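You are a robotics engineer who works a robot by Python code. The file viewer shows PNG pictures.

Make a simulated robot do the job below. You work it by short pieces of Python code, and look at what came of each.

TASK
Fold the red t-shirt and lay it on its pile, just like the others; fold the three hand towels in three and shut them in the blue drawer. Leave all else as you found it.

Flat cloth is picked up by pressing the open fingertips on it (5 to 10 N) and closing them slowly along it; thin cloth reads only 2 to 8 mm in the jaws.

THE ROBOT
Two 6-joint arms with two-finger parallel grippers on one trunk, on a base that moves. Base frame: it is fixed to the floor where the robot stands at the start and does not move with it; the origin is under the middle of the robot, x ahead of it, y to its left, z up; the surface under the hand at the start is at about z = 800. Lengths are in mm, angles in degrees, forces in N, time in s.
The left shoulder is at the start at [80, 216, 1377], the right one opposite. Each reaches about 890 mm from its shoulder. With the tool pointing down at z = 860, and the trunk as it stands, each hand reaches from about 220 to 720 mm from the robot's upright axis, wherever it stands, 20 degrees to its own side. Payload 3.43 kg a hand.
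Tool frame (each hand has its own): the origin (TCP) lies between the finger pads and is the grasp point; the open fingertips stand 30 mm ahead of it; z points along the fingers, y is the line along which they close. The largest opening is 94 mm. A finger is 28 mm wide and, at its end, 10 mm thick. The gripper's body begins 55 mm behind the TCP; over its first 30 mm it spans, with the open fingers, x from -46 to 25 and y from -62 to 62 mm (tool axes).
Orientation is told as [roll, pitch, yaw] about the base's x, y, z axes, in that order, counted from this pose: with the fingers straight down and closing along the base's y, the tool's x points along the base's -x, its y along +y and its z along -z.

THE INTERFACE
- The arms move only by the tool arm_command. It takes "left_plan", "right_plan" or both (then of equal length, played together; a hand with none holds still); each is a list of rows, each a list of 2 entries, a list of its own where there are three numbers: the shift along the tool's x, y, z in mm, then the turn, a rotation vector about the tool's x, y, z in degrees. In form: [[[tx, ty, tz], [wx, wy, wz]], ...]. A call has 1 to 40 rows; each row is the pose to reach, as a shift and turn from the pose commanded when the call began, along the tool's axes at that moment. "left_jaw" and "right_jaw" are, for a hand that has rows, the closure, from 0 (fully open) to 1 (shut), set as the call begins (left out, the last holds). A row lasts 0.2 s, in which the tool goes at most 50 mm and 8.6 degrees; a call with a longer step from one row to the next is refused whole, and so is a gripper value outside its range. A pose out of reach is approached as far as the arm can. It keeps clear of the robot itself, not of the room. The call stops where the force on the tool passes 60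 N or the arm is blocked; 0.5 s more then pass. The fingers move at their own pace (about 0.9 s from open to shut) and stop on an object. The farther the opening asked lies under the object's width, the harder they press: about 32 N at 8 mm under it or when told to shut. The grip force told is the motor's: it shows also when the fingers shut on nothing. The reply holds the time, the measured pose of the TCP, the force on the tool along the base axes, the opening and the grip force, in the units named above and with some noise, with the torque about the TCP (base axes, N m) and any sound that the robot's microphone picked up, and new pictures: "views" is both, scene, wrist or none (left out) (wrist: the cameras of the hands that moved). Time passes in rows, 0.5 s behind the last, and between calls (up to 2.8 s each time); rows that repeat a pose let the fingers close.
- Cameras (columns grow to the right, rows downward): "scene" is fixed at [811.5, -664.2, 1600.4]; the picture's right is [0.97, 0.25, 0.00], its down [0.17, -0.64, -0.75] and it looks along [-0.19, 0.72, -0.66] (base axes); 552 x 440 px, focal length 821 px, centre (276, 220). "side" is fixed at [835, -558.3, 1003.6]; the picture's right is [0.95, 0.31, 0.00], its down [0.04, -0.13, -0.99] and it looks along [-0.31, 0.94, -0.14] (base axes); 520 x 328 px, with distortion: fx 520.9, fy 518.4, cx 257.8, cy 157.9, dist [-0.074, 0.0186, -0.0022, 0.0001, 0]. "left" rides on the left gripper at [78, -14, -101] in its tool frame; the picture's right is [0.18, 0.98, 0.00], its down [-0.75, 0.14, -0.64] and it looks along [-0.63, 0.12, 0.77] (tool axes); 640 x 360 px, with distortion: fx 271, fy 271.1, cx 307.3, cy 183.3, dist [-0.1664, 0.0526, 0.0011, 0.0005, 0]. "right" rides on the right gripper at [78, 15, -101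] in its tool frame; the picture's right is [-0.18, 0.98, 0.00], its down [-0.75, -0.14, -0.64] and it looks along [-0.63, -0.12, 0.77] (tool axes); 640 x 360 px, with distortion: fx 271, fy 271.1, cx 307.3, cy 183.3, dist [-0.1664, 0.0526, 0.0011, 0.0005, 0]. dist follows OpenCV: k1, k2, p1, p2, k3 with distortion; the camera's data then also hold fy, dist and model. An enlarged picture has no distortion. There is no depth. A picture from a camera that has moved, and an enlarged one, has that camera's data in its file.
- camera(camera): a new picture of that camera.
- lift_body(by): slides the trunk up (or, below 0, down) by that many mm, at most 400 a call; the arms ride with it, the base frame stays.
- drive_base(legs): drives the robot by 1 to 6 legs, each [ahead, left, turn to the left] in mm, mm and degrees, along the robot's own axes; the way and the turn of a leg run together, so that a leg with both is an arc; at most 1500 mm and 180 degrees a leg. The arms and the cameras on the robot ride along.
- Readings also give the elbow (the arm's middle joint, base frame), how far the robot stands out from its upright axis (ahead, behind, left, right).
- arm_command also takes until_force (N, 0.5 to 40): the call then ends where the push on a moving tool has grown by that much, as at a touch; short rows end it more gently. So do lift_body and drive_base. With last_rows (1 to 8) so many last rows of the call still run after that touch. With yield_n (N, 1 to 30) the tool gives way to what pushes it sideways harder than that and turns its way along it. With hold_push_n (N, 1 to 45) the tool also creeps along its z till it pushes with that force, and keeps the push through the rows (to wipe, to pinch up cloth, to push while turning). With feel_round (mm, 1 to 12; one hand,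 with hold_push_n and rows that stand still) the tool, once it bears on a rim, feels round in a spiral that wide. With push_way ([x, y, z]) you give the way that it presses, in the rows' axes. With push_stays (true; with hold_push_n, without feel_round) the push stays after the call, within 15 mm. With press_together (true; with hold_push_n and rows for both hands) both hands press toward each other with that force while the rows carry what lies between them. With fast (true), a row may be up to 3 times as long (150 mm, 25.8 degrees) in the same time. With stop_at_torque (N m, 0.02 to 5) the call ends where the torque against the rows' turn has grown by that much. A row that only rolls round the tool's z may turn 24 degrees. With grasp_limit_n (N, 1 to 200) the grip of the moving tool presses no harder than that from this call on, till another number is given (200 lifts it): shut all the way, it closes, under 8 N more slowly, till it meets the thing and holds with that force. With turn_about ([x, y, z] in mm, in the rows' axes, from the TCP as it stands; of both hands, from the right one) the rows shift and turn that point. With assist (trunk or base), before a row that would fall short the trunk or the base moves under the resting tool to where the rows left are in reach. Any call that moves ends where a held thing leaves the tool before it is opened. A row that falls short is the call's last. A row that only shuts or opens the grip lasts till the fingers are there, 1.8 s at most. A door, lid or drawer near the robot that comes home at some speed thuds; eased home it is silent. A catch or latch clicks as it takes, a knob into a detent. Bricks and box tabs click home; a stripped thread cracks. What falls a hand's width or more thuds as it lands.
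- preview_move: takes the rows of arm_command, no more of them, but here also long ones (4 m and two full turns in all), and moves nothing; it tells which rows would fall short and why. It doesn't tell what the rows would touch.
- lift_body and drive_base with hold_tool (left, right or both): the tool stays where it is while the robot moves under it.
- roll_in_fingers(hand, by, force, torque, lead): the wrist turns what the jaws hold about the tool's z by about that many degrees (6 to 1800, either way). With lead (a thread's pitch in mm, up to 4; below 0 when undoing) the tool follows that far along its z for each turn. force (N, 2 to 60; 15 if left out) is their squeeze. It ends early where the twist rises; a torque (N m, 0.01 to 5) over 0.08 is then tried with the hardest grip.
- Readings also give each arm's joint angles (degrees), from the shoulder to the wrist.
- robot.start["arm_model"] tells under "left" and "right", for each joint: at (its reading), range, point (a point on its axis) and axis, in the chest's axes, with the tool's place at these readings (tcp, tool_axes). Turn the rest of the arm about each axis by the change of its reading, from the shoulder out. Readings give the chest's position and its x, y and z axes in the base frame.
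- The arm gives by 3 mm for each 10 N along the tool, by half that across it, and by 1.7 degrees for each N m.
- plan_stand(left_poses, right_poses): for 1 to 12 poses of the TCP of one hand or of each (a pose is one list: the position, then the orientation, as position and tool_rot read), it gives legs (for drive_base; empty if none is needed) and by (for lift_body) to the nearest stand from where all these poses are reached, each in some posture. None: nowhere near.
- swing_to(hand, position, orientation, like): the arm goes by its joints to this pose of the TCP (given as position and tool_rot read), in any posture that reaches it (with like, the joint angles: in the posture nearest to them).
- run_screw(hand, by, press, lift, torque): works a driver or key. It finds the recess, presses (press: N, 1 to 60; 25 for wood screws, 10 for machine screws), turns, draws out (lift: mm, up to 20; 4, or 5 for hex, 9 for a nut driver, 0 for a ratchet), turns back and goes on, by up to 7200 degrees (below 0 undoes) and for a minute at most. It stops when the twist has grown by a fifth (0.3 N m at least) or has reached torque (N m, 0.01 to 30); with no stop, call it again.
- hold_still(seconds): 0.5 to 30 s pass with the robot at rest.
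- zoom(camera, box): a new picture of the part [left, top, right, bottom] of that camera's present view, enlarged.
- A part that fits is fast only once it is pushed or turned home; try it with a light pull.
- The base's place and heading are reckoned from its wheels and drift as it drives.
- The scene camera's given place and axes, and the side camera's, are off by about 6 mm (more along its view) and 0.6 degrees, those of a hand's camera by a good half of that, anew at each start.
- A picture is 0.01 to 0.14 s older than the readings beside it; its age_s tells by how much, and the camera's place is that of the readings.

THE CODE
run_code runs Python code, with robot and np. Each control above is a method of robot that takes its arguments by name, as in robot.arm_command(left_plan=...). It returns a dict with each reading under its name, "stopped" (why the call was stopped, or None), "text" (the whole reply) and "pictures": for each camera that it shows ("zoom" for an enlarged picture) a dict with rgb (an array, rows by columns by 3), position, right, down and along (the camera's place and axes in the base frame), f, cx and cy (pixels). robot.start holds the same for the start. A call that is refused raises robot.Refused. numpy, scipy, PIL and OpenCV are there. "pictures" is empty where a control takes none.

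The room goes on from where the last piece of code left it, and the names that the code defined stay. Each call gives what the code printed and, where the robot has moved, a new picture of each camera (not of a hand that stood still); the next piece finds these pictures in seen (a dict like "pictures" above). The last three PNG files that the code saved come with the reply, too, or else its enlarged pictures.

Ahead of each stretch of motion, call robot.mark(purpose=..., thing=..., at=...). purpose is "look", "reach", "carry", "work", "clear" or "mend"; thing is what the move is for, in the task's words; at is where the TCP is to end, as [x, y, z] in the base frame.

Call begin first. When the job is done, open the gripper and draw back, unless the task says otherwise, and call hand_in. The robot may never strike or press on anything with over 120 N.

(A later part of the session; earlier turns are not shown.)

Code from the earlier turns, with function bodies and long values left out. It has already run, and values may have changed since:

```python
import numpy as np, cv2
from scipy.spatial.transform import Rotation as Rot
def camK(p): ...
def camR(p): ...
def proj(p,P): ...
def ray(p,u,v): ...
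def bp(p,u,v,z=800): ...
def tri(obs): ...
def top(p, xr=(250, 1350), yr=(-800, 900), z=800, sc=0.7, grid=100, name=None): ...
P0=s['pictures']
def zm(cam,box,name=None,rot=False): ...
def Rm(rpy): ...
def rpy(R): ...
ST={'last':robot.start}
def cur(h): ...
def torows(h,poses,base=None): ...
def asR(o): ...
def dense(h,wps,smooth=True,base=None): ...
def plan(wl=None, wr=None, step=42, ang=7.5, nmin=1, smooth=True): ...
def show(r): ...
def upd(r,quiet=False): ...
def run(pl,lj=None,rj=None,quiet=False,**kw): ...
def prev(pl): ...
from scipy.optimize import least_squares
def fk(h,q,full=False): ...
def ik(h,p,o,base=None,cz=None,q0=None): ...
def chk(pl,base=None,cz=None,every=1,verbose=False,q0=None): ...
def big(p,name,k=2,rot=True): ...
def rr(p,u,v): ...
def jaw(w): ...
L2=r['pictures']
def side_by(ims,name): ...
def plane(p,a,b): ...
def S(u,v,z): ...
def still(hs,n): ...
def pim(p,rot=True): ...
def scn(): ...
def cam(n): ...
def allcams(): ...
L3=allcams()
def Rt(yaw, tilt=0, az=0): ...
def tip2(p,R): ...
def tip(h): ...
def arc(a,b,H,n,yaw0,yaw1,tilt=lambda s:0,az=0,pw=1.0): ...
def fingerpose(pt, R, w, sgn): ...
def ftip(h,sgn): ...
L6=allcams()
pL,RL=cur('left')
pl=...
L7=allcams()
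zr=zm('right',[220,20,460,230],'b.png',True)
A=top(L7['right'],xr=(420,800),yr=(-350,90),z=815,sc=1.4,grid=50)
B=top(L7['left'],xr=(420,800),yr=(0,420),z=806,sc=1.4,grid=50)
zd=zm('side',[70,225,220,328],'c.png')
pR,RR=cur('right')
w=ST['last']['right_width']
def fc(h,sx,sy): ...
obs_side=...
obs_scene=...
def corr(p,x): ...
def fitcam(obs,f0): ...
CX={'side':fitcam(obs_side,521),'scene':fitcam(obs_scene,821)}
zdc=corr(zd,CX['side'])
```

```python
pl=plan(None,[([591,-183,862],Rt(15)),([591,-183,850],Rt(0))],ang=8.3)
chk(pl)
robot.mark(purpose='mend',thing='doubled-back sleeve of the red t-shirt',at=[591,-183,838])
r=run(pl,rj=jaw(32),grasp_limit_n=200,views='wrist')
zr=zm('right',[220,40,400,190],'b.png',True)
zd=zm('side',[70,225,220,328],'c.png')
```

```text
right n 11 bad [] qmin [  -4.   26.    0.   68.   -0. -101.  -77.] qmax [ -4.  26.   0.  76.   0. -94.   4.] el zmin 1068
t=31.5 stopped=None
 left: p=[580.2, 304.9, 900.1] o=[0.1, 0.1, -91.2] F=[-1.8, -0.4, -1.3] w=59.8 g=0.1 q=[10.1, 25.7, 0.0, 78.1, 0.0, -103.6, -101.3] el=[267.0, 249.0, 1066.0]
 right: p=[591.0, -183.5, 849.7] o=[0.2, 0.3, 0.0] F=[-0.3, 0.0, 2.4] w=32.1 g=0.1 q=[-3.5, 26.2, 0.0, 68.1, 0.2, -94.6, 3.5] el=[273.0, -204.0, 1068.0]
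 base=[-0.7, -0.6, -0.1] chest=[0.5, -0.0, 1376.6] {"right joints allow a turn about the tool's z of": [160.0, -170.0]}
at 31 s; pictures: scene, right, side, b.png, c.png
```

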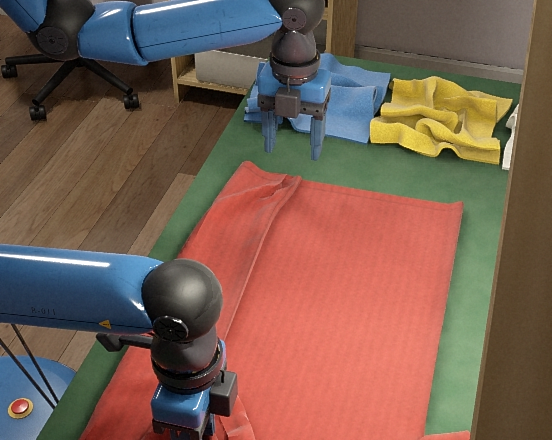

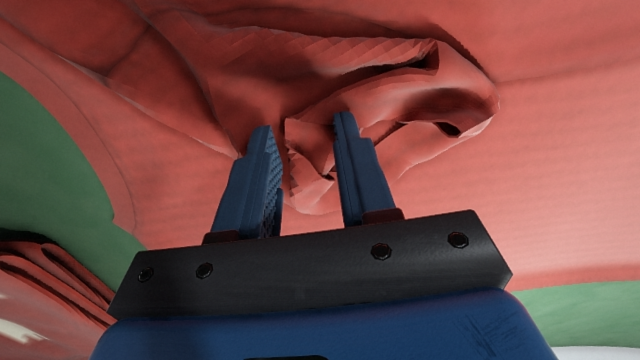

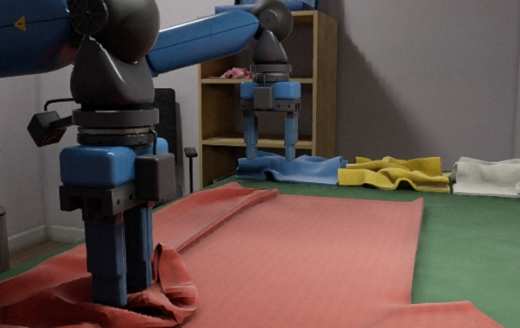

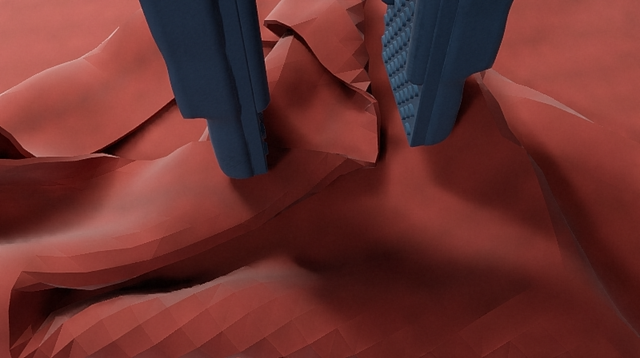

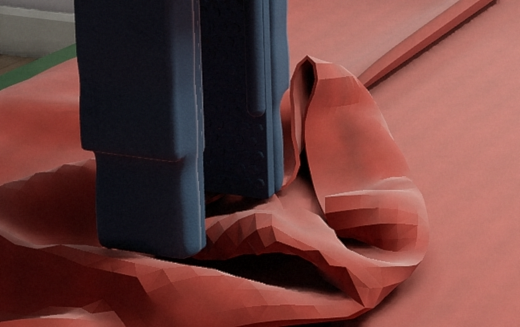

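```python
run(plan(None,[([589,-183.5,837.5],Rt(0))],step=8),quiet=True)
pR,RR=cur('right')
pl={'right':[(pR+np.array([0,-d,0]),RR) for d in (5,11,12,12)]}
r=run(pl,rj=1,views='wrist')
zr=zm('right',[220,40,400,190],'b.png',True)
zd=zm('side',[70,225,220,328],'c.png')
```

```text
t=34.0 stopped=None
 left: p=[580.1, 305.0, 900.1] o=[0.1, 0.1, -91.2] F=[-1.8, -0.5, -1.3] w=59.8 g=0.0 q=[10.1, 25.7, 0.0, 78.1, 0.0, -103.6, -101.3] el=[267.0, 249.0, 1066.0]
 right: p=[589.0, -195.0, 837.7] o=[-0.3, 0.2, 0.0] F=[0.1, 1.3, 1.0] w=2.4 g=32.0 q=[-2.4, 25.8, 0.0, 66.6, -0.3, -92.6, 2.4] el=[271.0, -208.0, 1067.0]
 base=[-0.7, -0.6, -0.1] chest=[0.2, 0.1, 1376.6] {"right joints allow a turn about the tool's z of": [170.0, -170.0]}
at 34 s; pictures: scene, right, side, b.png, c.png
```

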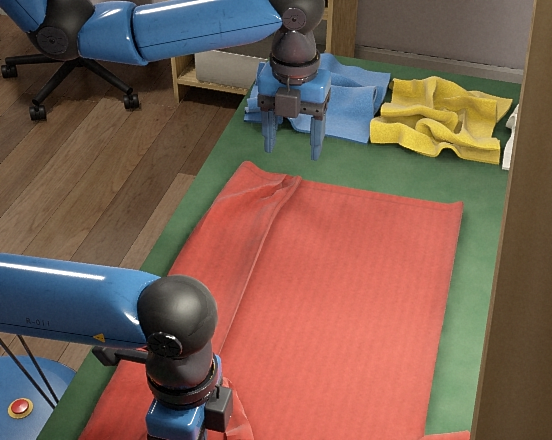

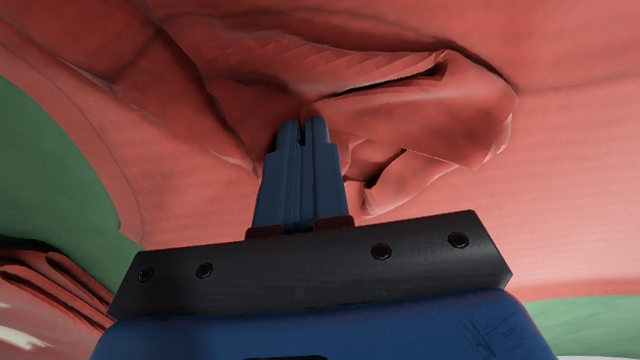

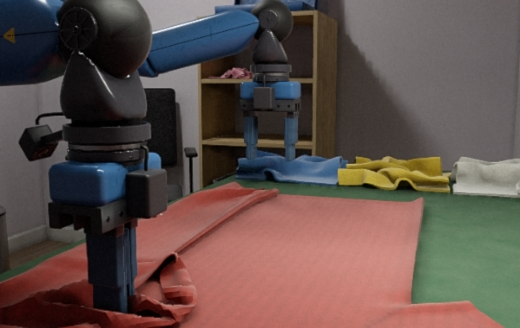

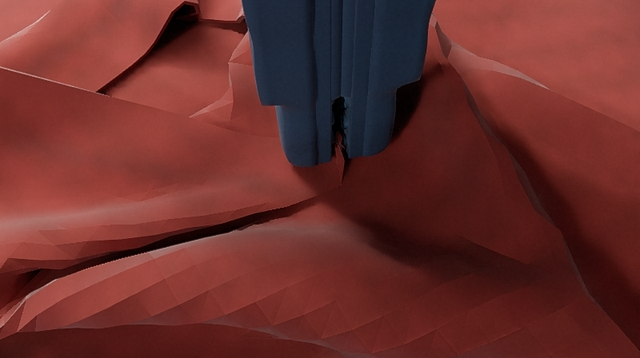

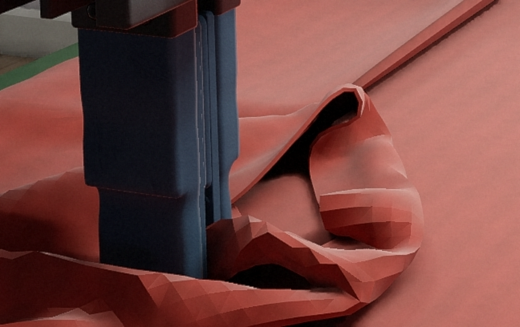

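```python
pl={'right':arc(tip('right'),np.array([680,-190,822.]),872,10,0,0,tilt=lambda s:10*s)}
chk(pl)
robot.mark(purpose='mend',thing='doubled-back sleeve of the red t-shirt',at=list(pl['right'][-1][0]))
r=run(pl,views='wrist')
zd=zm('side',[40,190,300,328],'c.png')
top(r['pictures']['right'],xr=(500,1000),yr=(-480,90),z=806,sc=1.4,grid=50,name='a.png')
```

```text
right n 10 bad [] qmin [ -3.  26.   0.  50.  -0. -97.   2.] qmax [ -3.  37.   0.  73.  -0. -77.   3.] el zmin 1067
t=36.8 stopped=None
 left: p=[580.3, 305.0, 900.0] o=[0.0, 0.1, -91.2] F=[-1.2, -0.6, -1.3] w=59.8 g=0.1 q=[10.1, 25.6, 0.0, 78.1, 0.0, -103.6, -101.3] el=[267.0, 249.0, 1066.0]
 right: p=[674.5, -190.2, 851.5] o=[0.2, -10.2, -0.1] F=[-0.4, 0.2, -0.3] w=2.4 g=31.6 q=[-2.6, 36.0, 0.0, 51.4, -0.3, -77.2, 2.7] el=[323.0, -205.0, 1105.0]
 base=[-0.7, -0.6, -0.1] chest=[0.6, -0.0, 1376.6] {"right joints allow a turn about the tool's z of": [170.0, -170.0]}
at 37 s; pictures: scene, right, side, c.png, a.png
```

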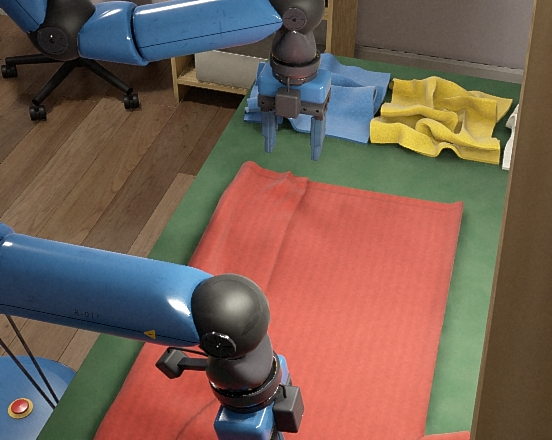

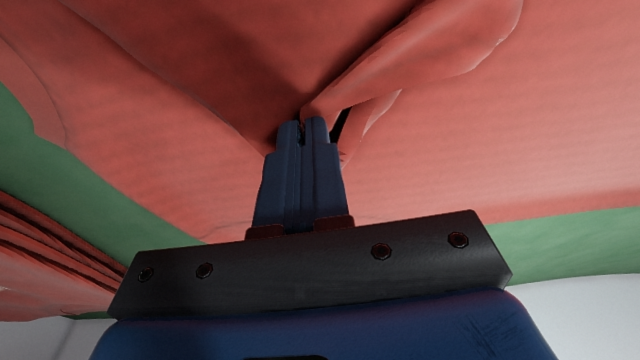

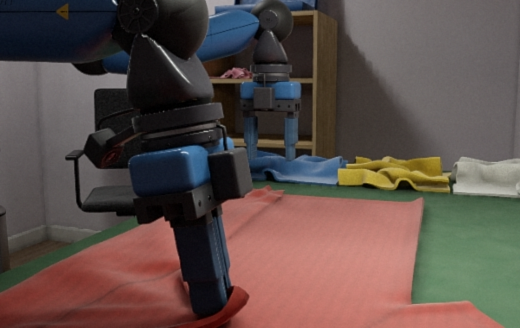

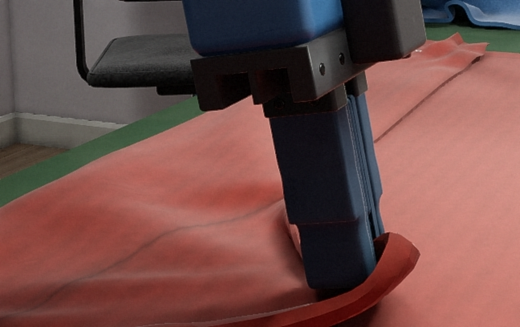

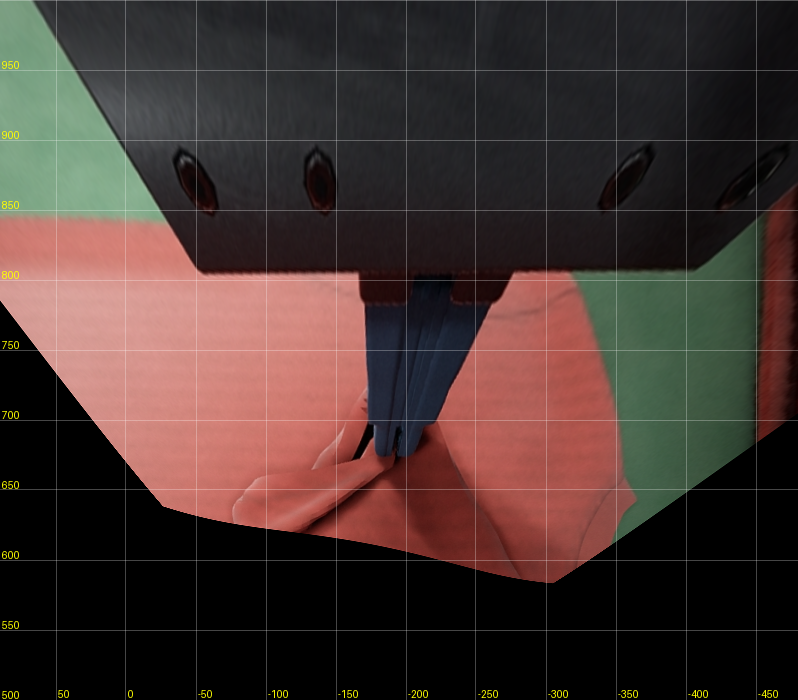

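```python
def cam(n):
    p=robot.camera(camera=n)['pictures'][n]
    return corr(p,CX[n]) if n in CX else p
def zm(cam,box,name=None,rot=False):
    p=robot.zoom(camera=cam,box=list(box))['pictures']['zoom']
    if name: pim(p,rot).save(name)
    return corr(p,CX[cam]) if cam in CX else p
L8=allcams()
top(L8['scene'],xr=(400,950),yr=(-300,450),z=806,sc=1.3,grid=50,name='a.png')
big(L8['right'],'b.png')
top(L8['left'],xr=(400,950),yr=(-100,450),z=806,sc=1.3,grid=50,name='c.png')
```

```text
at 37 s; pictures: a.png, b.png, c.png
```

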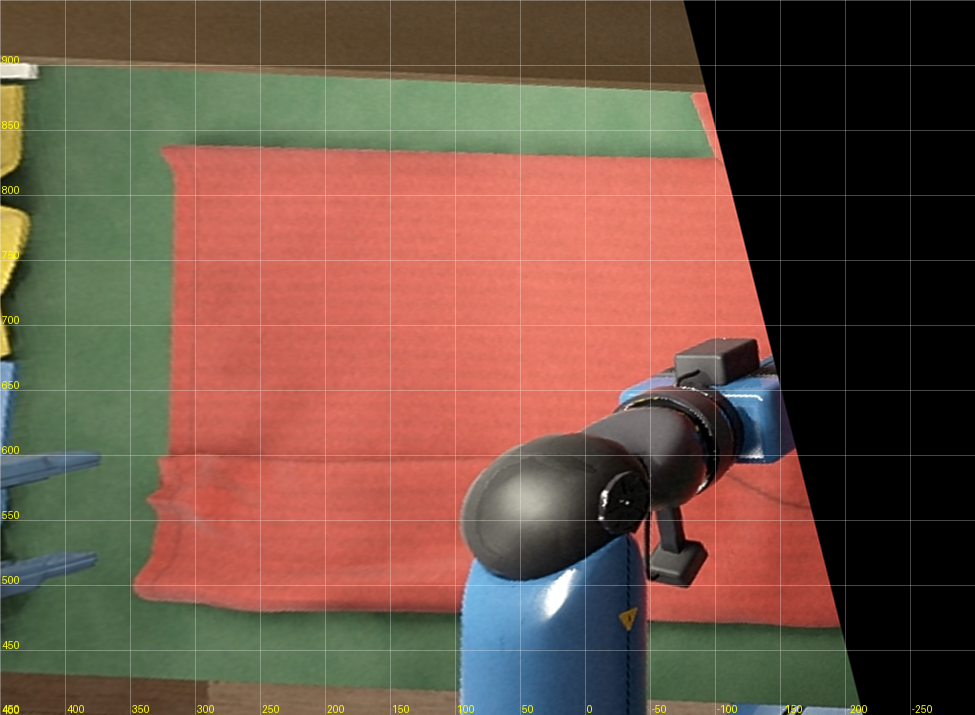

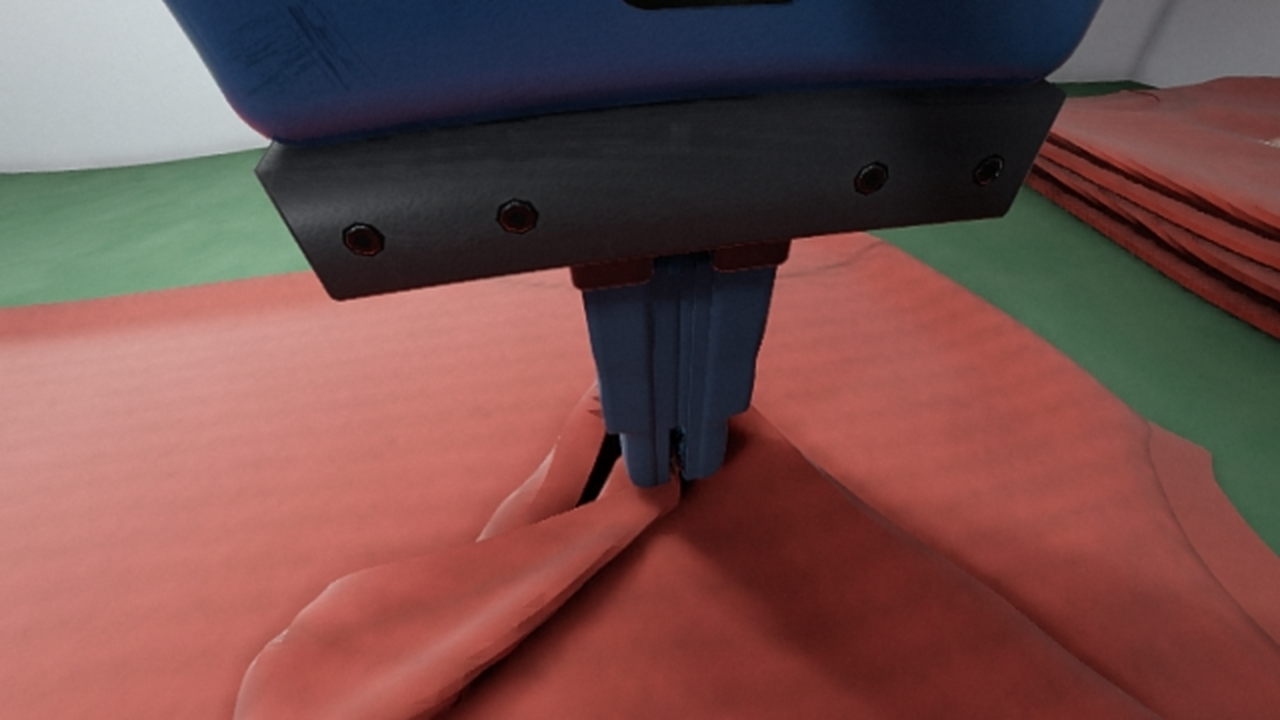

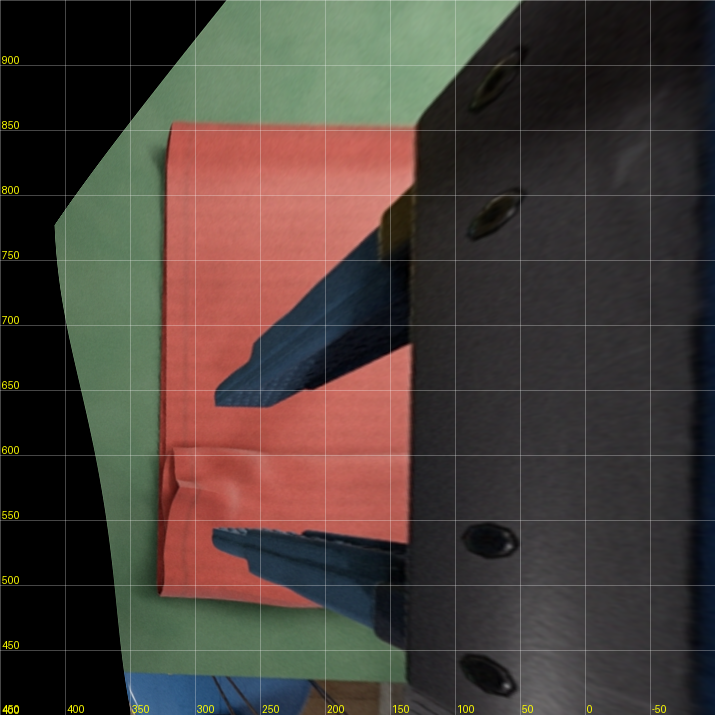

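```python
robot.mark(purpose='mend',thing='near side of the red t-shirt, folded too far',at=[577,300,837])
run(plan([([577,300,860],Rt(-91)),([577,300,837],Rt(-91))],None,step=20),lj=jaw(34),quiet=True)
r=run(still(['left'],3),lj=1,views='wrist')
c=zm('left',[180,50,470,230],'a.png',True)
```

```text
t=39.6 stopped=None
 left: p=[577.0, 299.9, 837.1] o=[-0.3, 0.0, -90.6] F=[0.6, -1.2, 1.5] w=2.7 g=27.7 q=[9.6, 24.9, 0.0, 68.0, -0.1, -93.1, -100.2] el=[263.0, 247.0, 1064.0]
 right: p=[674.2, -190.1, 851.5] o=[0.2, -10.1, -0.1] F=[0.4, 0.8, -0.6] w=2.4 g=32.1 q=[-2.6, 36.1, 0.0, 51.2, -0.3, -77.2, 2.7] el=[323.0, -205.0, 1106.0]
 base=[-0.7, -0.6, -0.1] chest=[0.1, -0.1, 1376.6] {"left joints allow a turn about the tool's z of": [70.0, -270.0]}
at 40 s; pictures: scene, left, side, a.png
```

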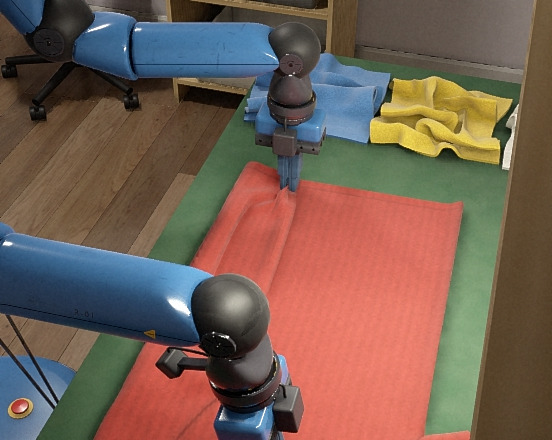

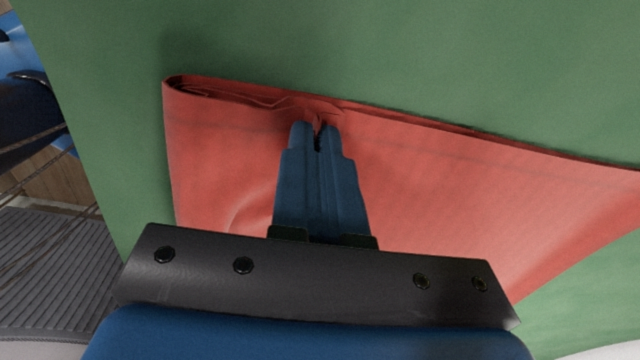

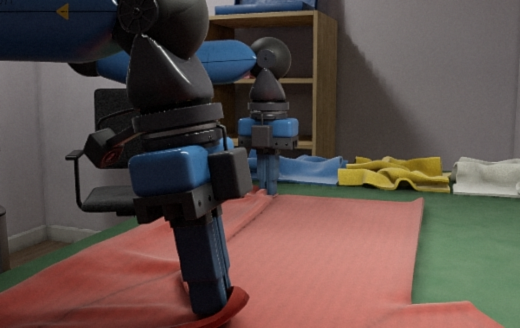

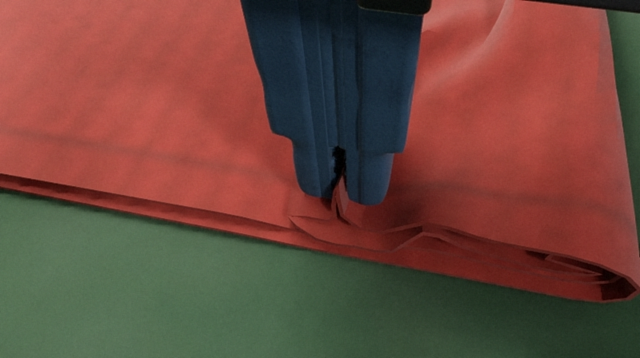

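```python
def tw(p,R): return tip2(np.array(p,float),R)
wl=[tw([560,301,828],Rt(-91)),tw([510,303,862],Rt(-91)),tw([447,305,866],Rt(-91))]
wr=[tw([655,-190,870],Rt(0,12)),tw([560,-188,960],Rt(0,22)),tw([436,-186,985],Rt(0,28))]
pl=plan(wl,wr,step=28); chk(pl)
robot.mark(purpose='mend',thing='near side of the red t-shirt, folded too far',at=list(wr[-1][0]))
r=run(pl,views='both')
L9=allcams()
top(L9['scene'],xr=(350,950),yr=(-300,450),z=804,sc=1.3,grid=50,name='a.png')
```

```text
left n 12 bad [] qmin [  10.    5.    0.   72.   -0. -111. -105.] qmax [  14.   23.    0.  106.    0.  -96. -101.] el zmin 1019
right n 12 bad [] qmin [  -7.   -8.    0.   61.   -3. -105.    3.] qmax [ -3.  33.   0. 139.  -0. -83.   5.] el zmin 1013
t=42.6 stopped=None
 left: p=[447.2, 305.7, 895.2] o=[0.1, 0.1, -91.1] F=[0.8, -0.8, 0.3] w=2.7 g=27.5 q=[13.7, 4.9, 0.0, 106.6, -0.1, -111.3, -104.9] el=[146.0, 232.0, 1019.0]
 right: p=[422.4, -186.4, 1011.3] o=[-0.1, -28.0, 0.2] F=[-0.8, 0.6, 0.6] w=2.4 g=31.8 q=[-6.8, -8.5, 0.0, 139.4, -3.2, -103.0, 5.1] el=[63.0, -218.1, 1013.0]
 base=[-0.7, -0.6, -0.1] chest=[1.0, 0.1, 1376.6] {"left joints allow a turn about the tool's z of": [60.0, -270.0], "right joints allow a turn about the tool's z of": [160.0, -170.0]}
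at 43 s; pictures: scene, right, left, side, a.png
```

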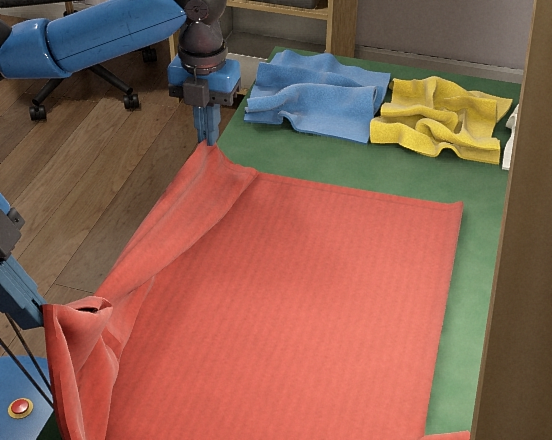

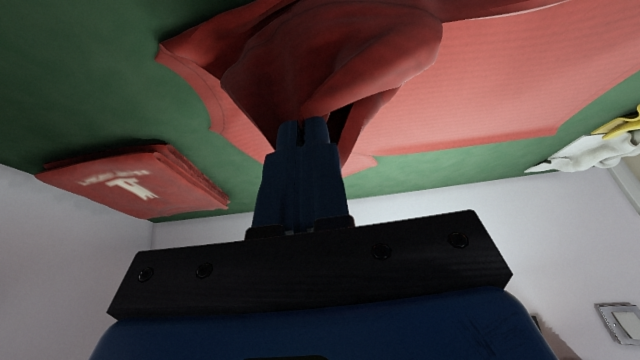

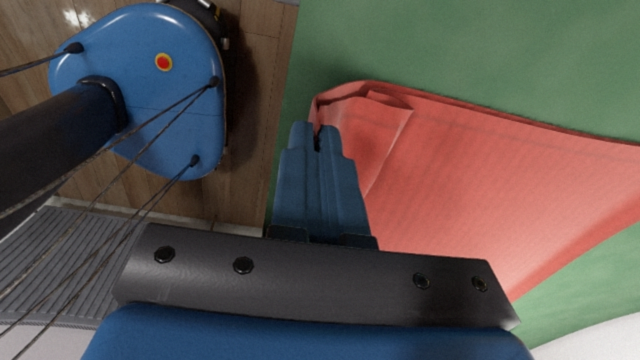

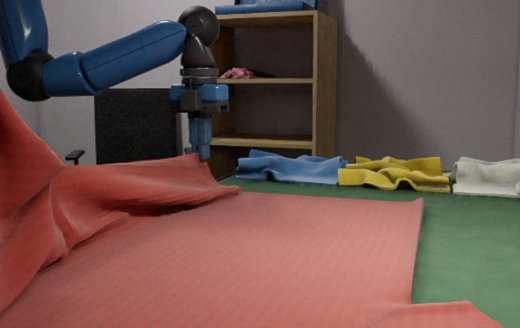

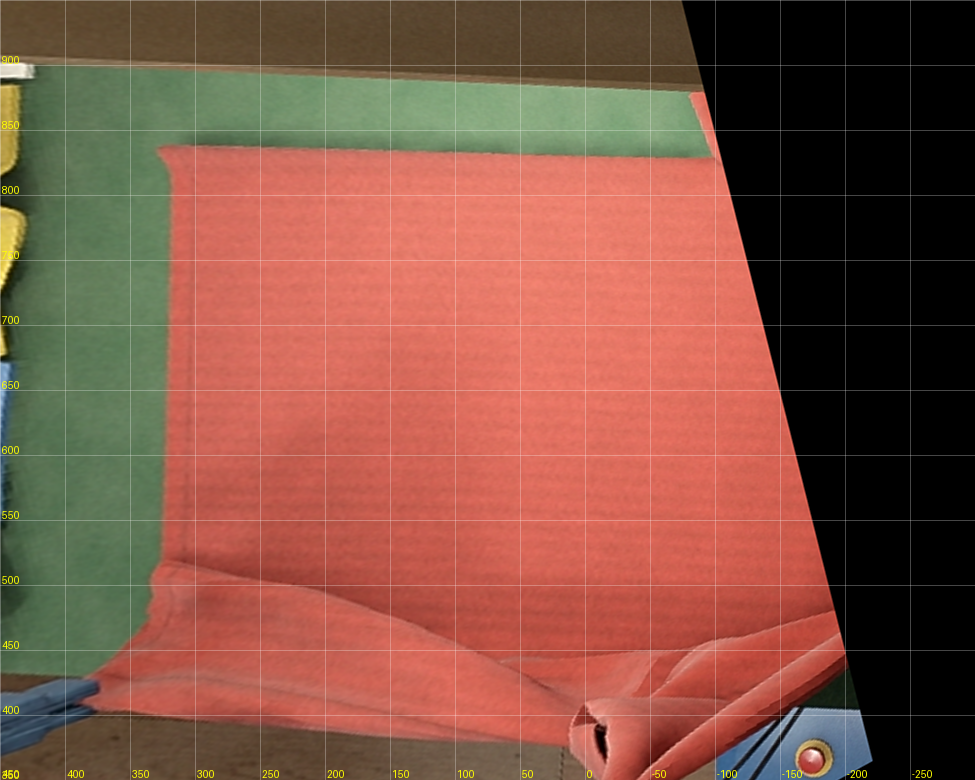

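```python
wl=[tw([475,305,858],Rt(-91)),tw([508,304,838],Rt(-91)),tw([523,304,817],Rt(-91))]
wr=[tw([505,-187,960],Rt(0,19)),tw([585,-189,893],Rt(0,6)),tw([624,-190,824],Rt(0,-5))]
pl=plan(wl,wr,step=24); chk(pl)
robot.mark(purpose='work',thing='fold the near side of the red t-shirt',at=list(wr[-1][0]))
r=run(pl,views='both')
L9=allcams()
top(L9['scene'],xr=(350,950),yr=(-300,450),z=806,sc=1.3,grid=50,name='a.png')
zd=zm('side',[0,190,300,328],'c.png')
```

```text
left n 12 bad [] qmin [  11.    6.    0.   84.   -0. -111. -105.] qmax [  14.   16.    0.  104.    0.  -99. -102.] el zmin 1021
right n 12 bad [] qmin [  -6.   -4.    0.   49.   -3. -108.    3.] qmax [ -3.  38.   0. 134.   0. -92.   5.] el zmin 1013
t=46.0 stopped=None
 left: p=[522.0, 304.0, 847.7] o=[0.2, -0.3, -91.1] F=[-0.4, 0.3, 0.9] w=2.7 g=28.0 q=[11.5, 15.2, 0.0, 84.4, 0.4, -99.4, -102.5] el=[208.0, 242.0, 1037.0]
 right: p=[626.8, -189.9, 854.1] o=[-0.3, 4.7, 0.1] F=[-0.4, 0.8, 0.7] w=2.4 g=31.9 q=[-2.7, 37.2, 0.0, 50.1, -0.1, -92.0, 2.6] el=[328.0, -204.0, 1110.0]
 base=[-0.7, -0.6, -0.1] chest=[0.1, 0.1, 1376.6] {"left joints allow a turn about the tool's z of": [70.0, -270.0], "right joints allow a turn about the tool's z of": [170.0, -170.0]}
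at 46 s; pictures: scene, right, left, side, a.png, c.png
```

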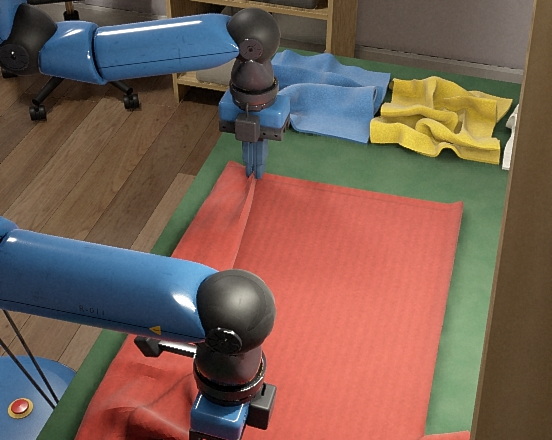

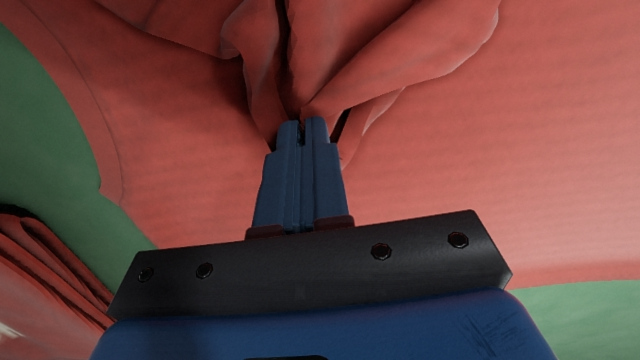

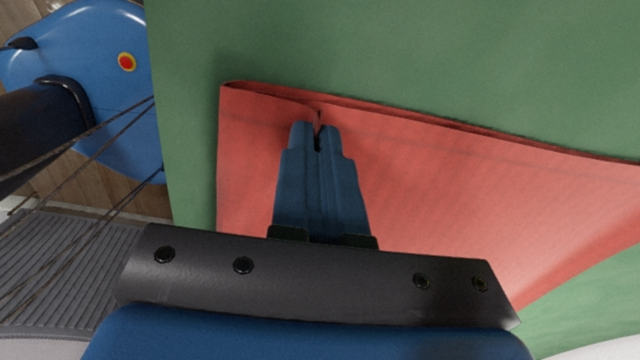

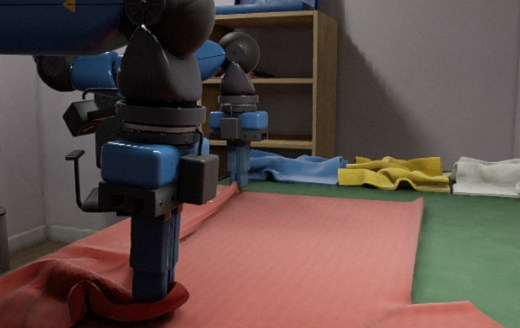

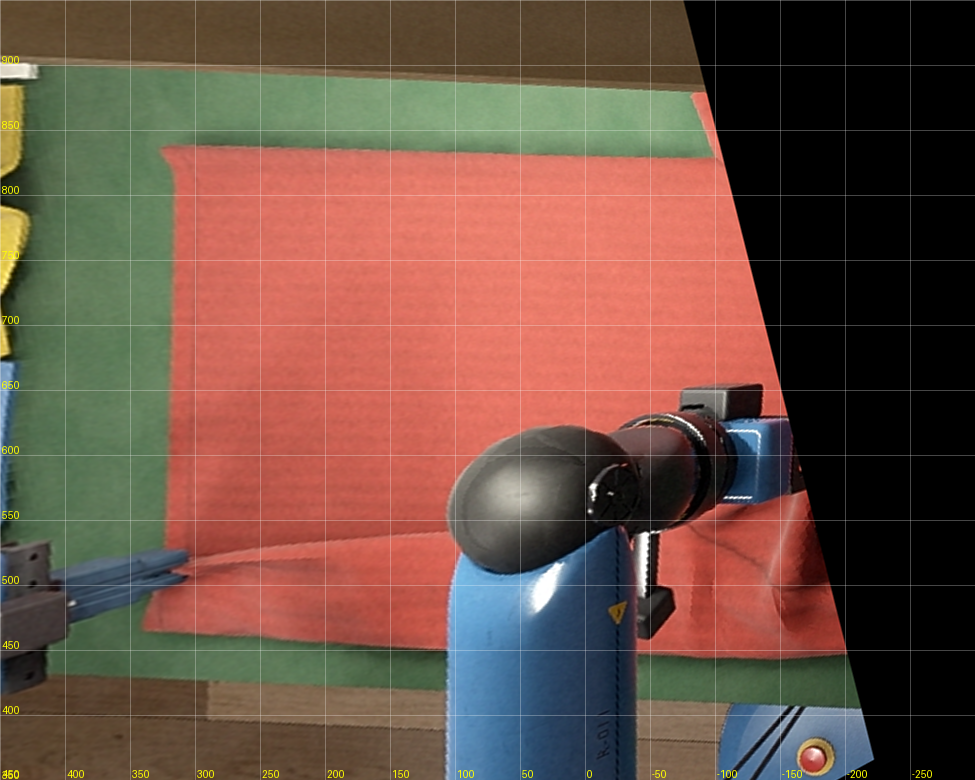

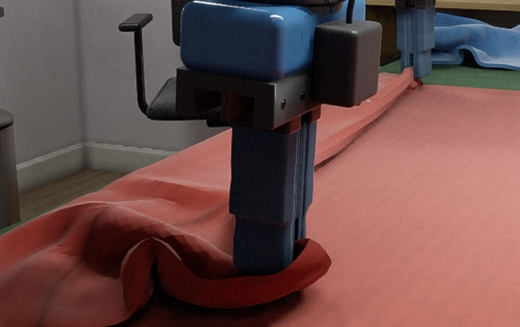

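```python
r=upd(robot.hold_still(seconds=0.5),quiet=True) if False else None
pL,RL=cur('left'); pR,RR=cur('right'); print(pL,pR)
wl=[(pL+np.array([3,0,1]),RL),(pL+np.array([14,0,5]),RL),(pL+np.array([32,0,25]),RL),(pL+np.array([60,0,55]),RL)]
wr=[(pR+np.array([3,1,0]),RR),(pR+np.array([22,4,0]),Rt(0,0)),(pR+np.array([48,4,12]),Rt(0,6)),(pR+np.array([52,-10,60]),Rt(0,8))]
pl=plan(wl,wr,step=12); pl={h:[cur(h)]+v for h,v in pl.items()}; chk(pl)
robot.mark(purpose='clear',thing='let go of the near side of the red t-shirt',at=list(wr[-1][0]))
r=run(pl,lj=jaw(20),rj=jaw(24),views='both')
L9=allcams()
top(L9['scene'],xr=(350,950),yr=(-300,450),z=806,sc=1.3,grid=50,name='a.png')
zd=zm('side',[0,190,300,328],'c.png')
top(L9['right'],xr=(500,1050),yr=(-480,90),z=804,sc=1.3,grid=50,name='b.png')
```

```text
[522.  304.  847.7] [ 626.8 -189.9  854.1]
left n 10 bad [] qmin [  10.   15.    0.   78.    0. -104. -103.] qmax [  12.   26.    0.   84.    0.  -99. -101.] el zmin 1037
right n 10 bad [] qmin [ -3.  38.   0.  46.  -0. -92.   2.] qmax [ -2.  40.   0.  59.  -0. -82.   3.] el zmin 1112
t=49.0 stopped=None
 left: p=[582.0, 303.5, 902.1] o=[0.2, -0.3, -91.1] F=[-0.1, -1.2, -1.5] w=19.7 g=0.0 q=[10.1, 25.9, 0.0, 78.0, 0.4, -103.8, -101.1] el=[269.0, 249.0, 1067.0]
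 right: p=[678.2, -201.0, 913.8] o=[0.3, -7.9, -0.3] F=[1.0, -0.2, -0.7] w=24.5 g=0.1 q=[-1.4, 37.5, 0.0, 60.1, 0.1, -89.7, 1.7] el=[330.0, -210.0, 1112.0]
 base=[-0.7, -0.6, -0.1] chest=[0.4, -0.1, 1376.6] {"left joints allow a turn about the tool's z of": [70.0, -270.0], "right joints allow a turn about the tool's z of": [170.0, -170.0]}
at 49 s; pictures: scene, right, left, side, a.png, c.png, b.png
```

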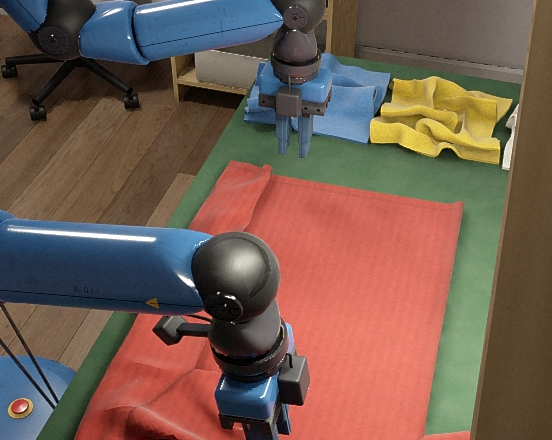

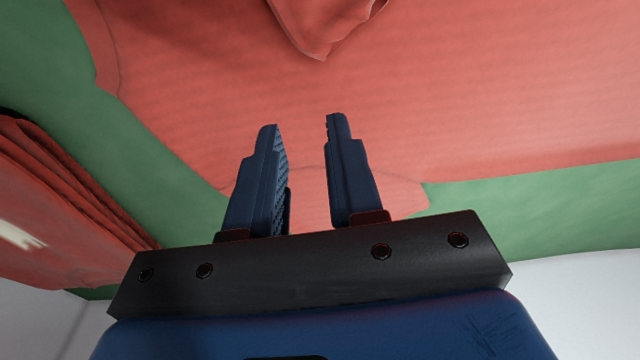

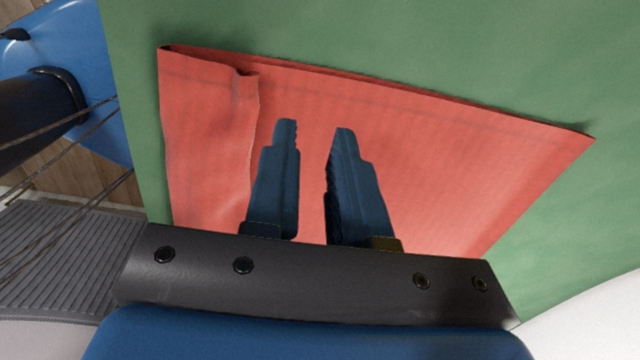

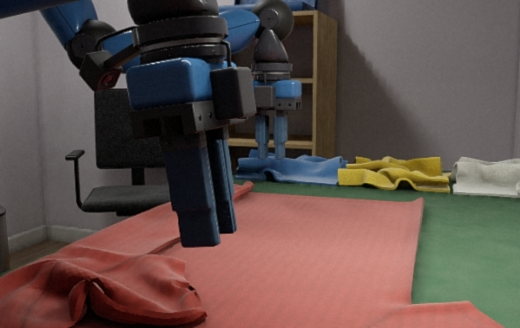

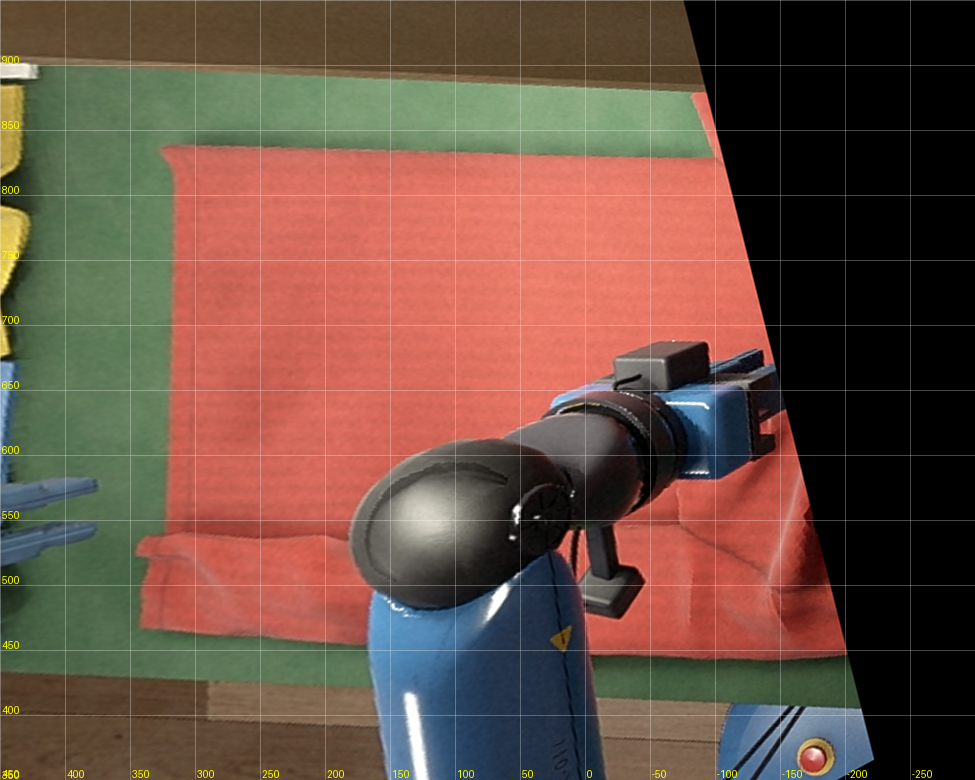

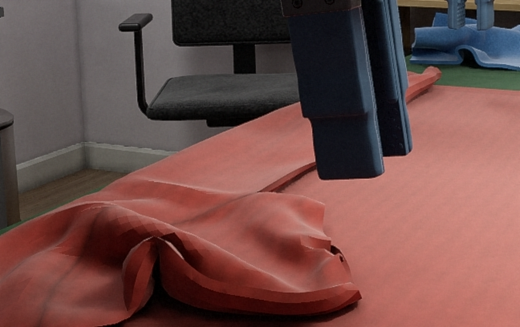

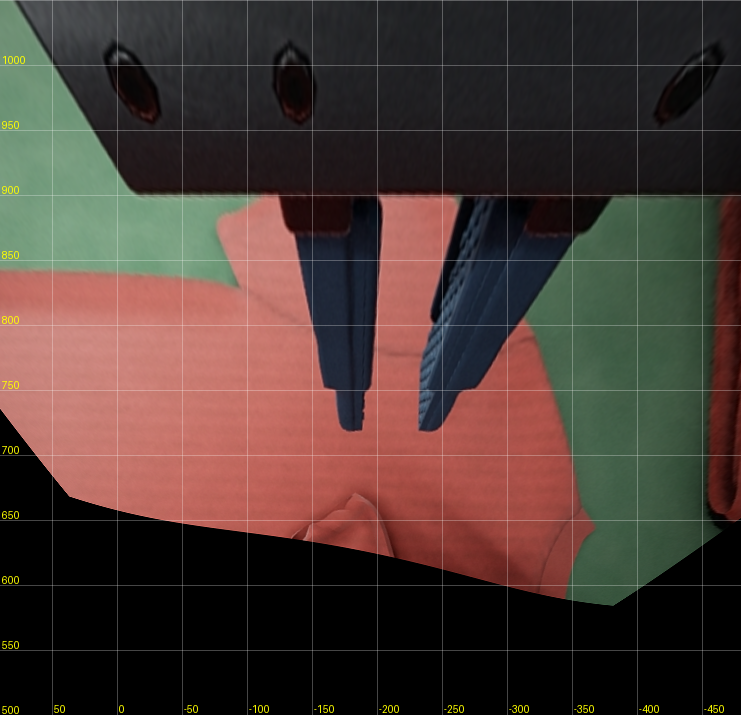

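```python
l,rt=L3['left'],L3['right']
print('anchor FL',tri([(l,237,94),(rt,345,121),(L2['right'],395,115)]))
print('anchor FR',tri([(l,216,174),(rt,350,10),(L2['right'],418,9)]))
for (la,lb),(ra,rb) in [(((233,98),(0,261)),((347,124),(437,213))),(((233,100),(18,340)),((347,124),(420,215)))]:
    n1,d1=plane(l,la,lb); n2,d2=plane(rt,ra,rb)
    print([np.round(np.linalg.solve(np.array([n1,n2,[0,0,1]]),[d1,d2,z])) for z in (300,650,720,800,1200)])
print('handle right foot',tri([(P0['left'],424,83),(l,364,20)]),'handle corner',tri([(P0['left'],441,54),(l,326,12)]))
print('drawer corner',[np.round(bp(P0['left'],279,36,z)) for z in (700,650,600)],'yellow',[np.round(bp(P0['left'],89,13,z)) for z in (700,650,600)])
for cz in (1376,1320,1280):
  for h,p,R in [('right',[955,-205,802],Rt(0,25)),('right',[955,-205,802],Rt(0,15)),('right',[720,-190,1005],Rt(0,40)),('right',[500,-180,825],Rt(0,40)),('left',[830,300,802],Rt(-91)),('left',[738,300,885],Rt(-91,10)),('left',[640,300,815],Rt(-91))]:
    q,e,pts=ik(h,*tw(p,R),base=[200,0,0],cz=cz); print(cz,h,p,round(e,1),np.round(q),np.round(pts[3]))
```

```text
anchor FL (array([224.8, 108.9, 277.5]), [3.1672378601573388, 5.027494696584025, 3.5496353095076487])
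anchor FR (array([ 156.5, -167.2,  282.1]), [4.9931383715835205, 4.585375475613353, 1.6729954792617063])
[array([219., 103., 300.]), array([111., 105., 650.]), array([ 89., 106., 720.]), array([ 65., 106., 800.]), array([ -58.,  109., 1200.])]
[array([221.,  98., 300.]), array([153.,  74., 650.]), array([139.,  69., 720.]), array([123.,  64., 800.]), array([  46.,   37., 1200.])]
handle right foot (array([432.5, 367.4, 715.5]), [0.6890031083496693, 0.6890031083494785]) handle corner (array([398.9, 369.6, 721. ]), [2.7380297174297943, 2.7380297174298374])
drawer corner [array([418., 199., 700.]), array([428., 196., 650.]), array([438., 193., 600.])] yellow [array([423.,  -9., 700.]), array([433., -45., 650.]), array([444., -82., 600.])]
1376 right [955, -205, 802] 0.0 [ -1.  46.   0.  25.  -1. -46.   1.] [ 567. -210. 1152.]
1376 right [955, -205, 802] 19.5 [ -1.  54.   0.  13.  -0. -50.   1.] [ 596. -210. 1195.]
1376 right [720, -190, 1005] 0.0 [ -5.  -3.   0. 132.  -3. -89.   4.] [ 301. -214. 1013.]
1376 right [500, -180, 825] 0.0 [-27. -45.   0. 125. -24. -47.  39.] [  76. -321. 1093.]
1376 left [830, 300, 802] 0.0 [   9.   36.    0.   48.    0.  -84. -100.] [ 521.  253. 1106.]
1376 left [738, 300, 885] 0.0 [  11.   13.    0.   99.    2. -102. -102.] [ 395.  239. 1031.]
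1376 left [640, 300, 815] 0.0 [  13.    2.    0.  100.    0. -103. -104.] [ 331.  227. 1016.]
1320 right [955, -205, 802] 0.0 [ -1.  40.   0.  48.  -1. -63.   1.] [ 540. -211. 1065.]
1320 right [955, -205, 802] 0.0 [ -1.  53.   0.  25.  -0. -63.   1.] [ 591. -210. 1132.]
1320 right [720, -190, 1005] 0.0 [  -5.    4.    0.  137.   -3. -101.    3.] [ 341. -210.  961.]
1320 right [500, -180, 825] 0.0 [-27. -47.   0. 136. -21. -55.  34.] [  67. -325. 1046.]
1320 left [830, 300, 802] 0.0 [   9.   35.    0.   61.    0.  -95. -100.] [ 514.  252. 1044.]
1320 left [738, 300, 885] 0.0 [  11.   16.    0.  105.    2. -112. -101.] [413. 242. 982.]
1320 left [640, 300, 815] 0.0 [  13.    4.    0.  109.    0. -113. -104.] [341. 230. 961.]
1280 right [955, -205, 802] 0.0 [ -1.  39.   0.  57.  -0. -70.   1.] [ 536. -211. 1021.]
1280 right [955, -205, 802] 0.0 [ -1.  49.   0.  40.  -0. -74.   1.] [ 577. -211. 1070.]
1280 right [720, -190, 1005] 0.0 [  -5.   10.    0.  140.   -3. -110.    3.] [ 378. -207.  929.]
1280 right [500, -180, 825] 0.0 [-27. -47.   0. 144. -20. -61.  31.] [  65. -327. 1008.]
1280 left [830, 300, 802] 0.0 [   9.   35.    0.   67.    0. -102. -100.] [ 516.  252. 1005.]
1280 left [738, 300, 885] 13.2 [  11.   18.    0.  109.    2. -115. -101.] [423. 245. 947.]
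1280 left [640, 300, 815] 19.1 [  13.    4.    0.  113.    0. -115. -104.] [342. 230. 922.]
at 49 s; pictures: none, as the robot has not moved
```

```python
pl=plan(None,[([490,-265,915],Rt(0,0))]); chk(pl)
robot.mark(purpose='look',thing='near shoulder of the red t-shirt',at=[490,-265,915])
r=run(pl,rj=jaw(44),views='wrist')
L10=allcams()
top(L10['right'],xr=(380,850),yr=(-480,20),z=805,sc=1.8,grid=50,name='b.png'); big(L10['right'],'a.png')
```

```text
right n 5 bad [] qmin [  -0.   11.    0.   71.   -0. -113.   -7.] qmax [  7.  32.   0. 102.   0. -96.   0.] el zmin 1029
t=50.4 stopped=None
 left: p=[581.9, 303.7, 902.9] o=[0.3, -0.3, -91.1] F=[-0.9, -0.3, -2.0] w=19.7 g=0.0 q=[10.1, 26.0, 0.0, 77.9, 0.4, -103.7, -101.1] el=[269.0, 249.0, 1067.0]
 right: p=[489.6, -264.4, 915.3] o=[-0.1, -0.3, 0.0] F=[-0.3, 1.0, 0.8] w=44.4 g=0.1 q=[6.7, 11.1, 0.0, 102.3, 0.0, -113.2, -6.8] el=[185.0, -228.0, 1028.0]
 base=[-0.8, -0.6, -0.1] chest=[-0.6, -0.2, 1376.6] {"right joints allow a turn about the tool's z of": [170.0, -160.0]}
at 50 s; pictures: scene, right, side, b.png, a.png
```

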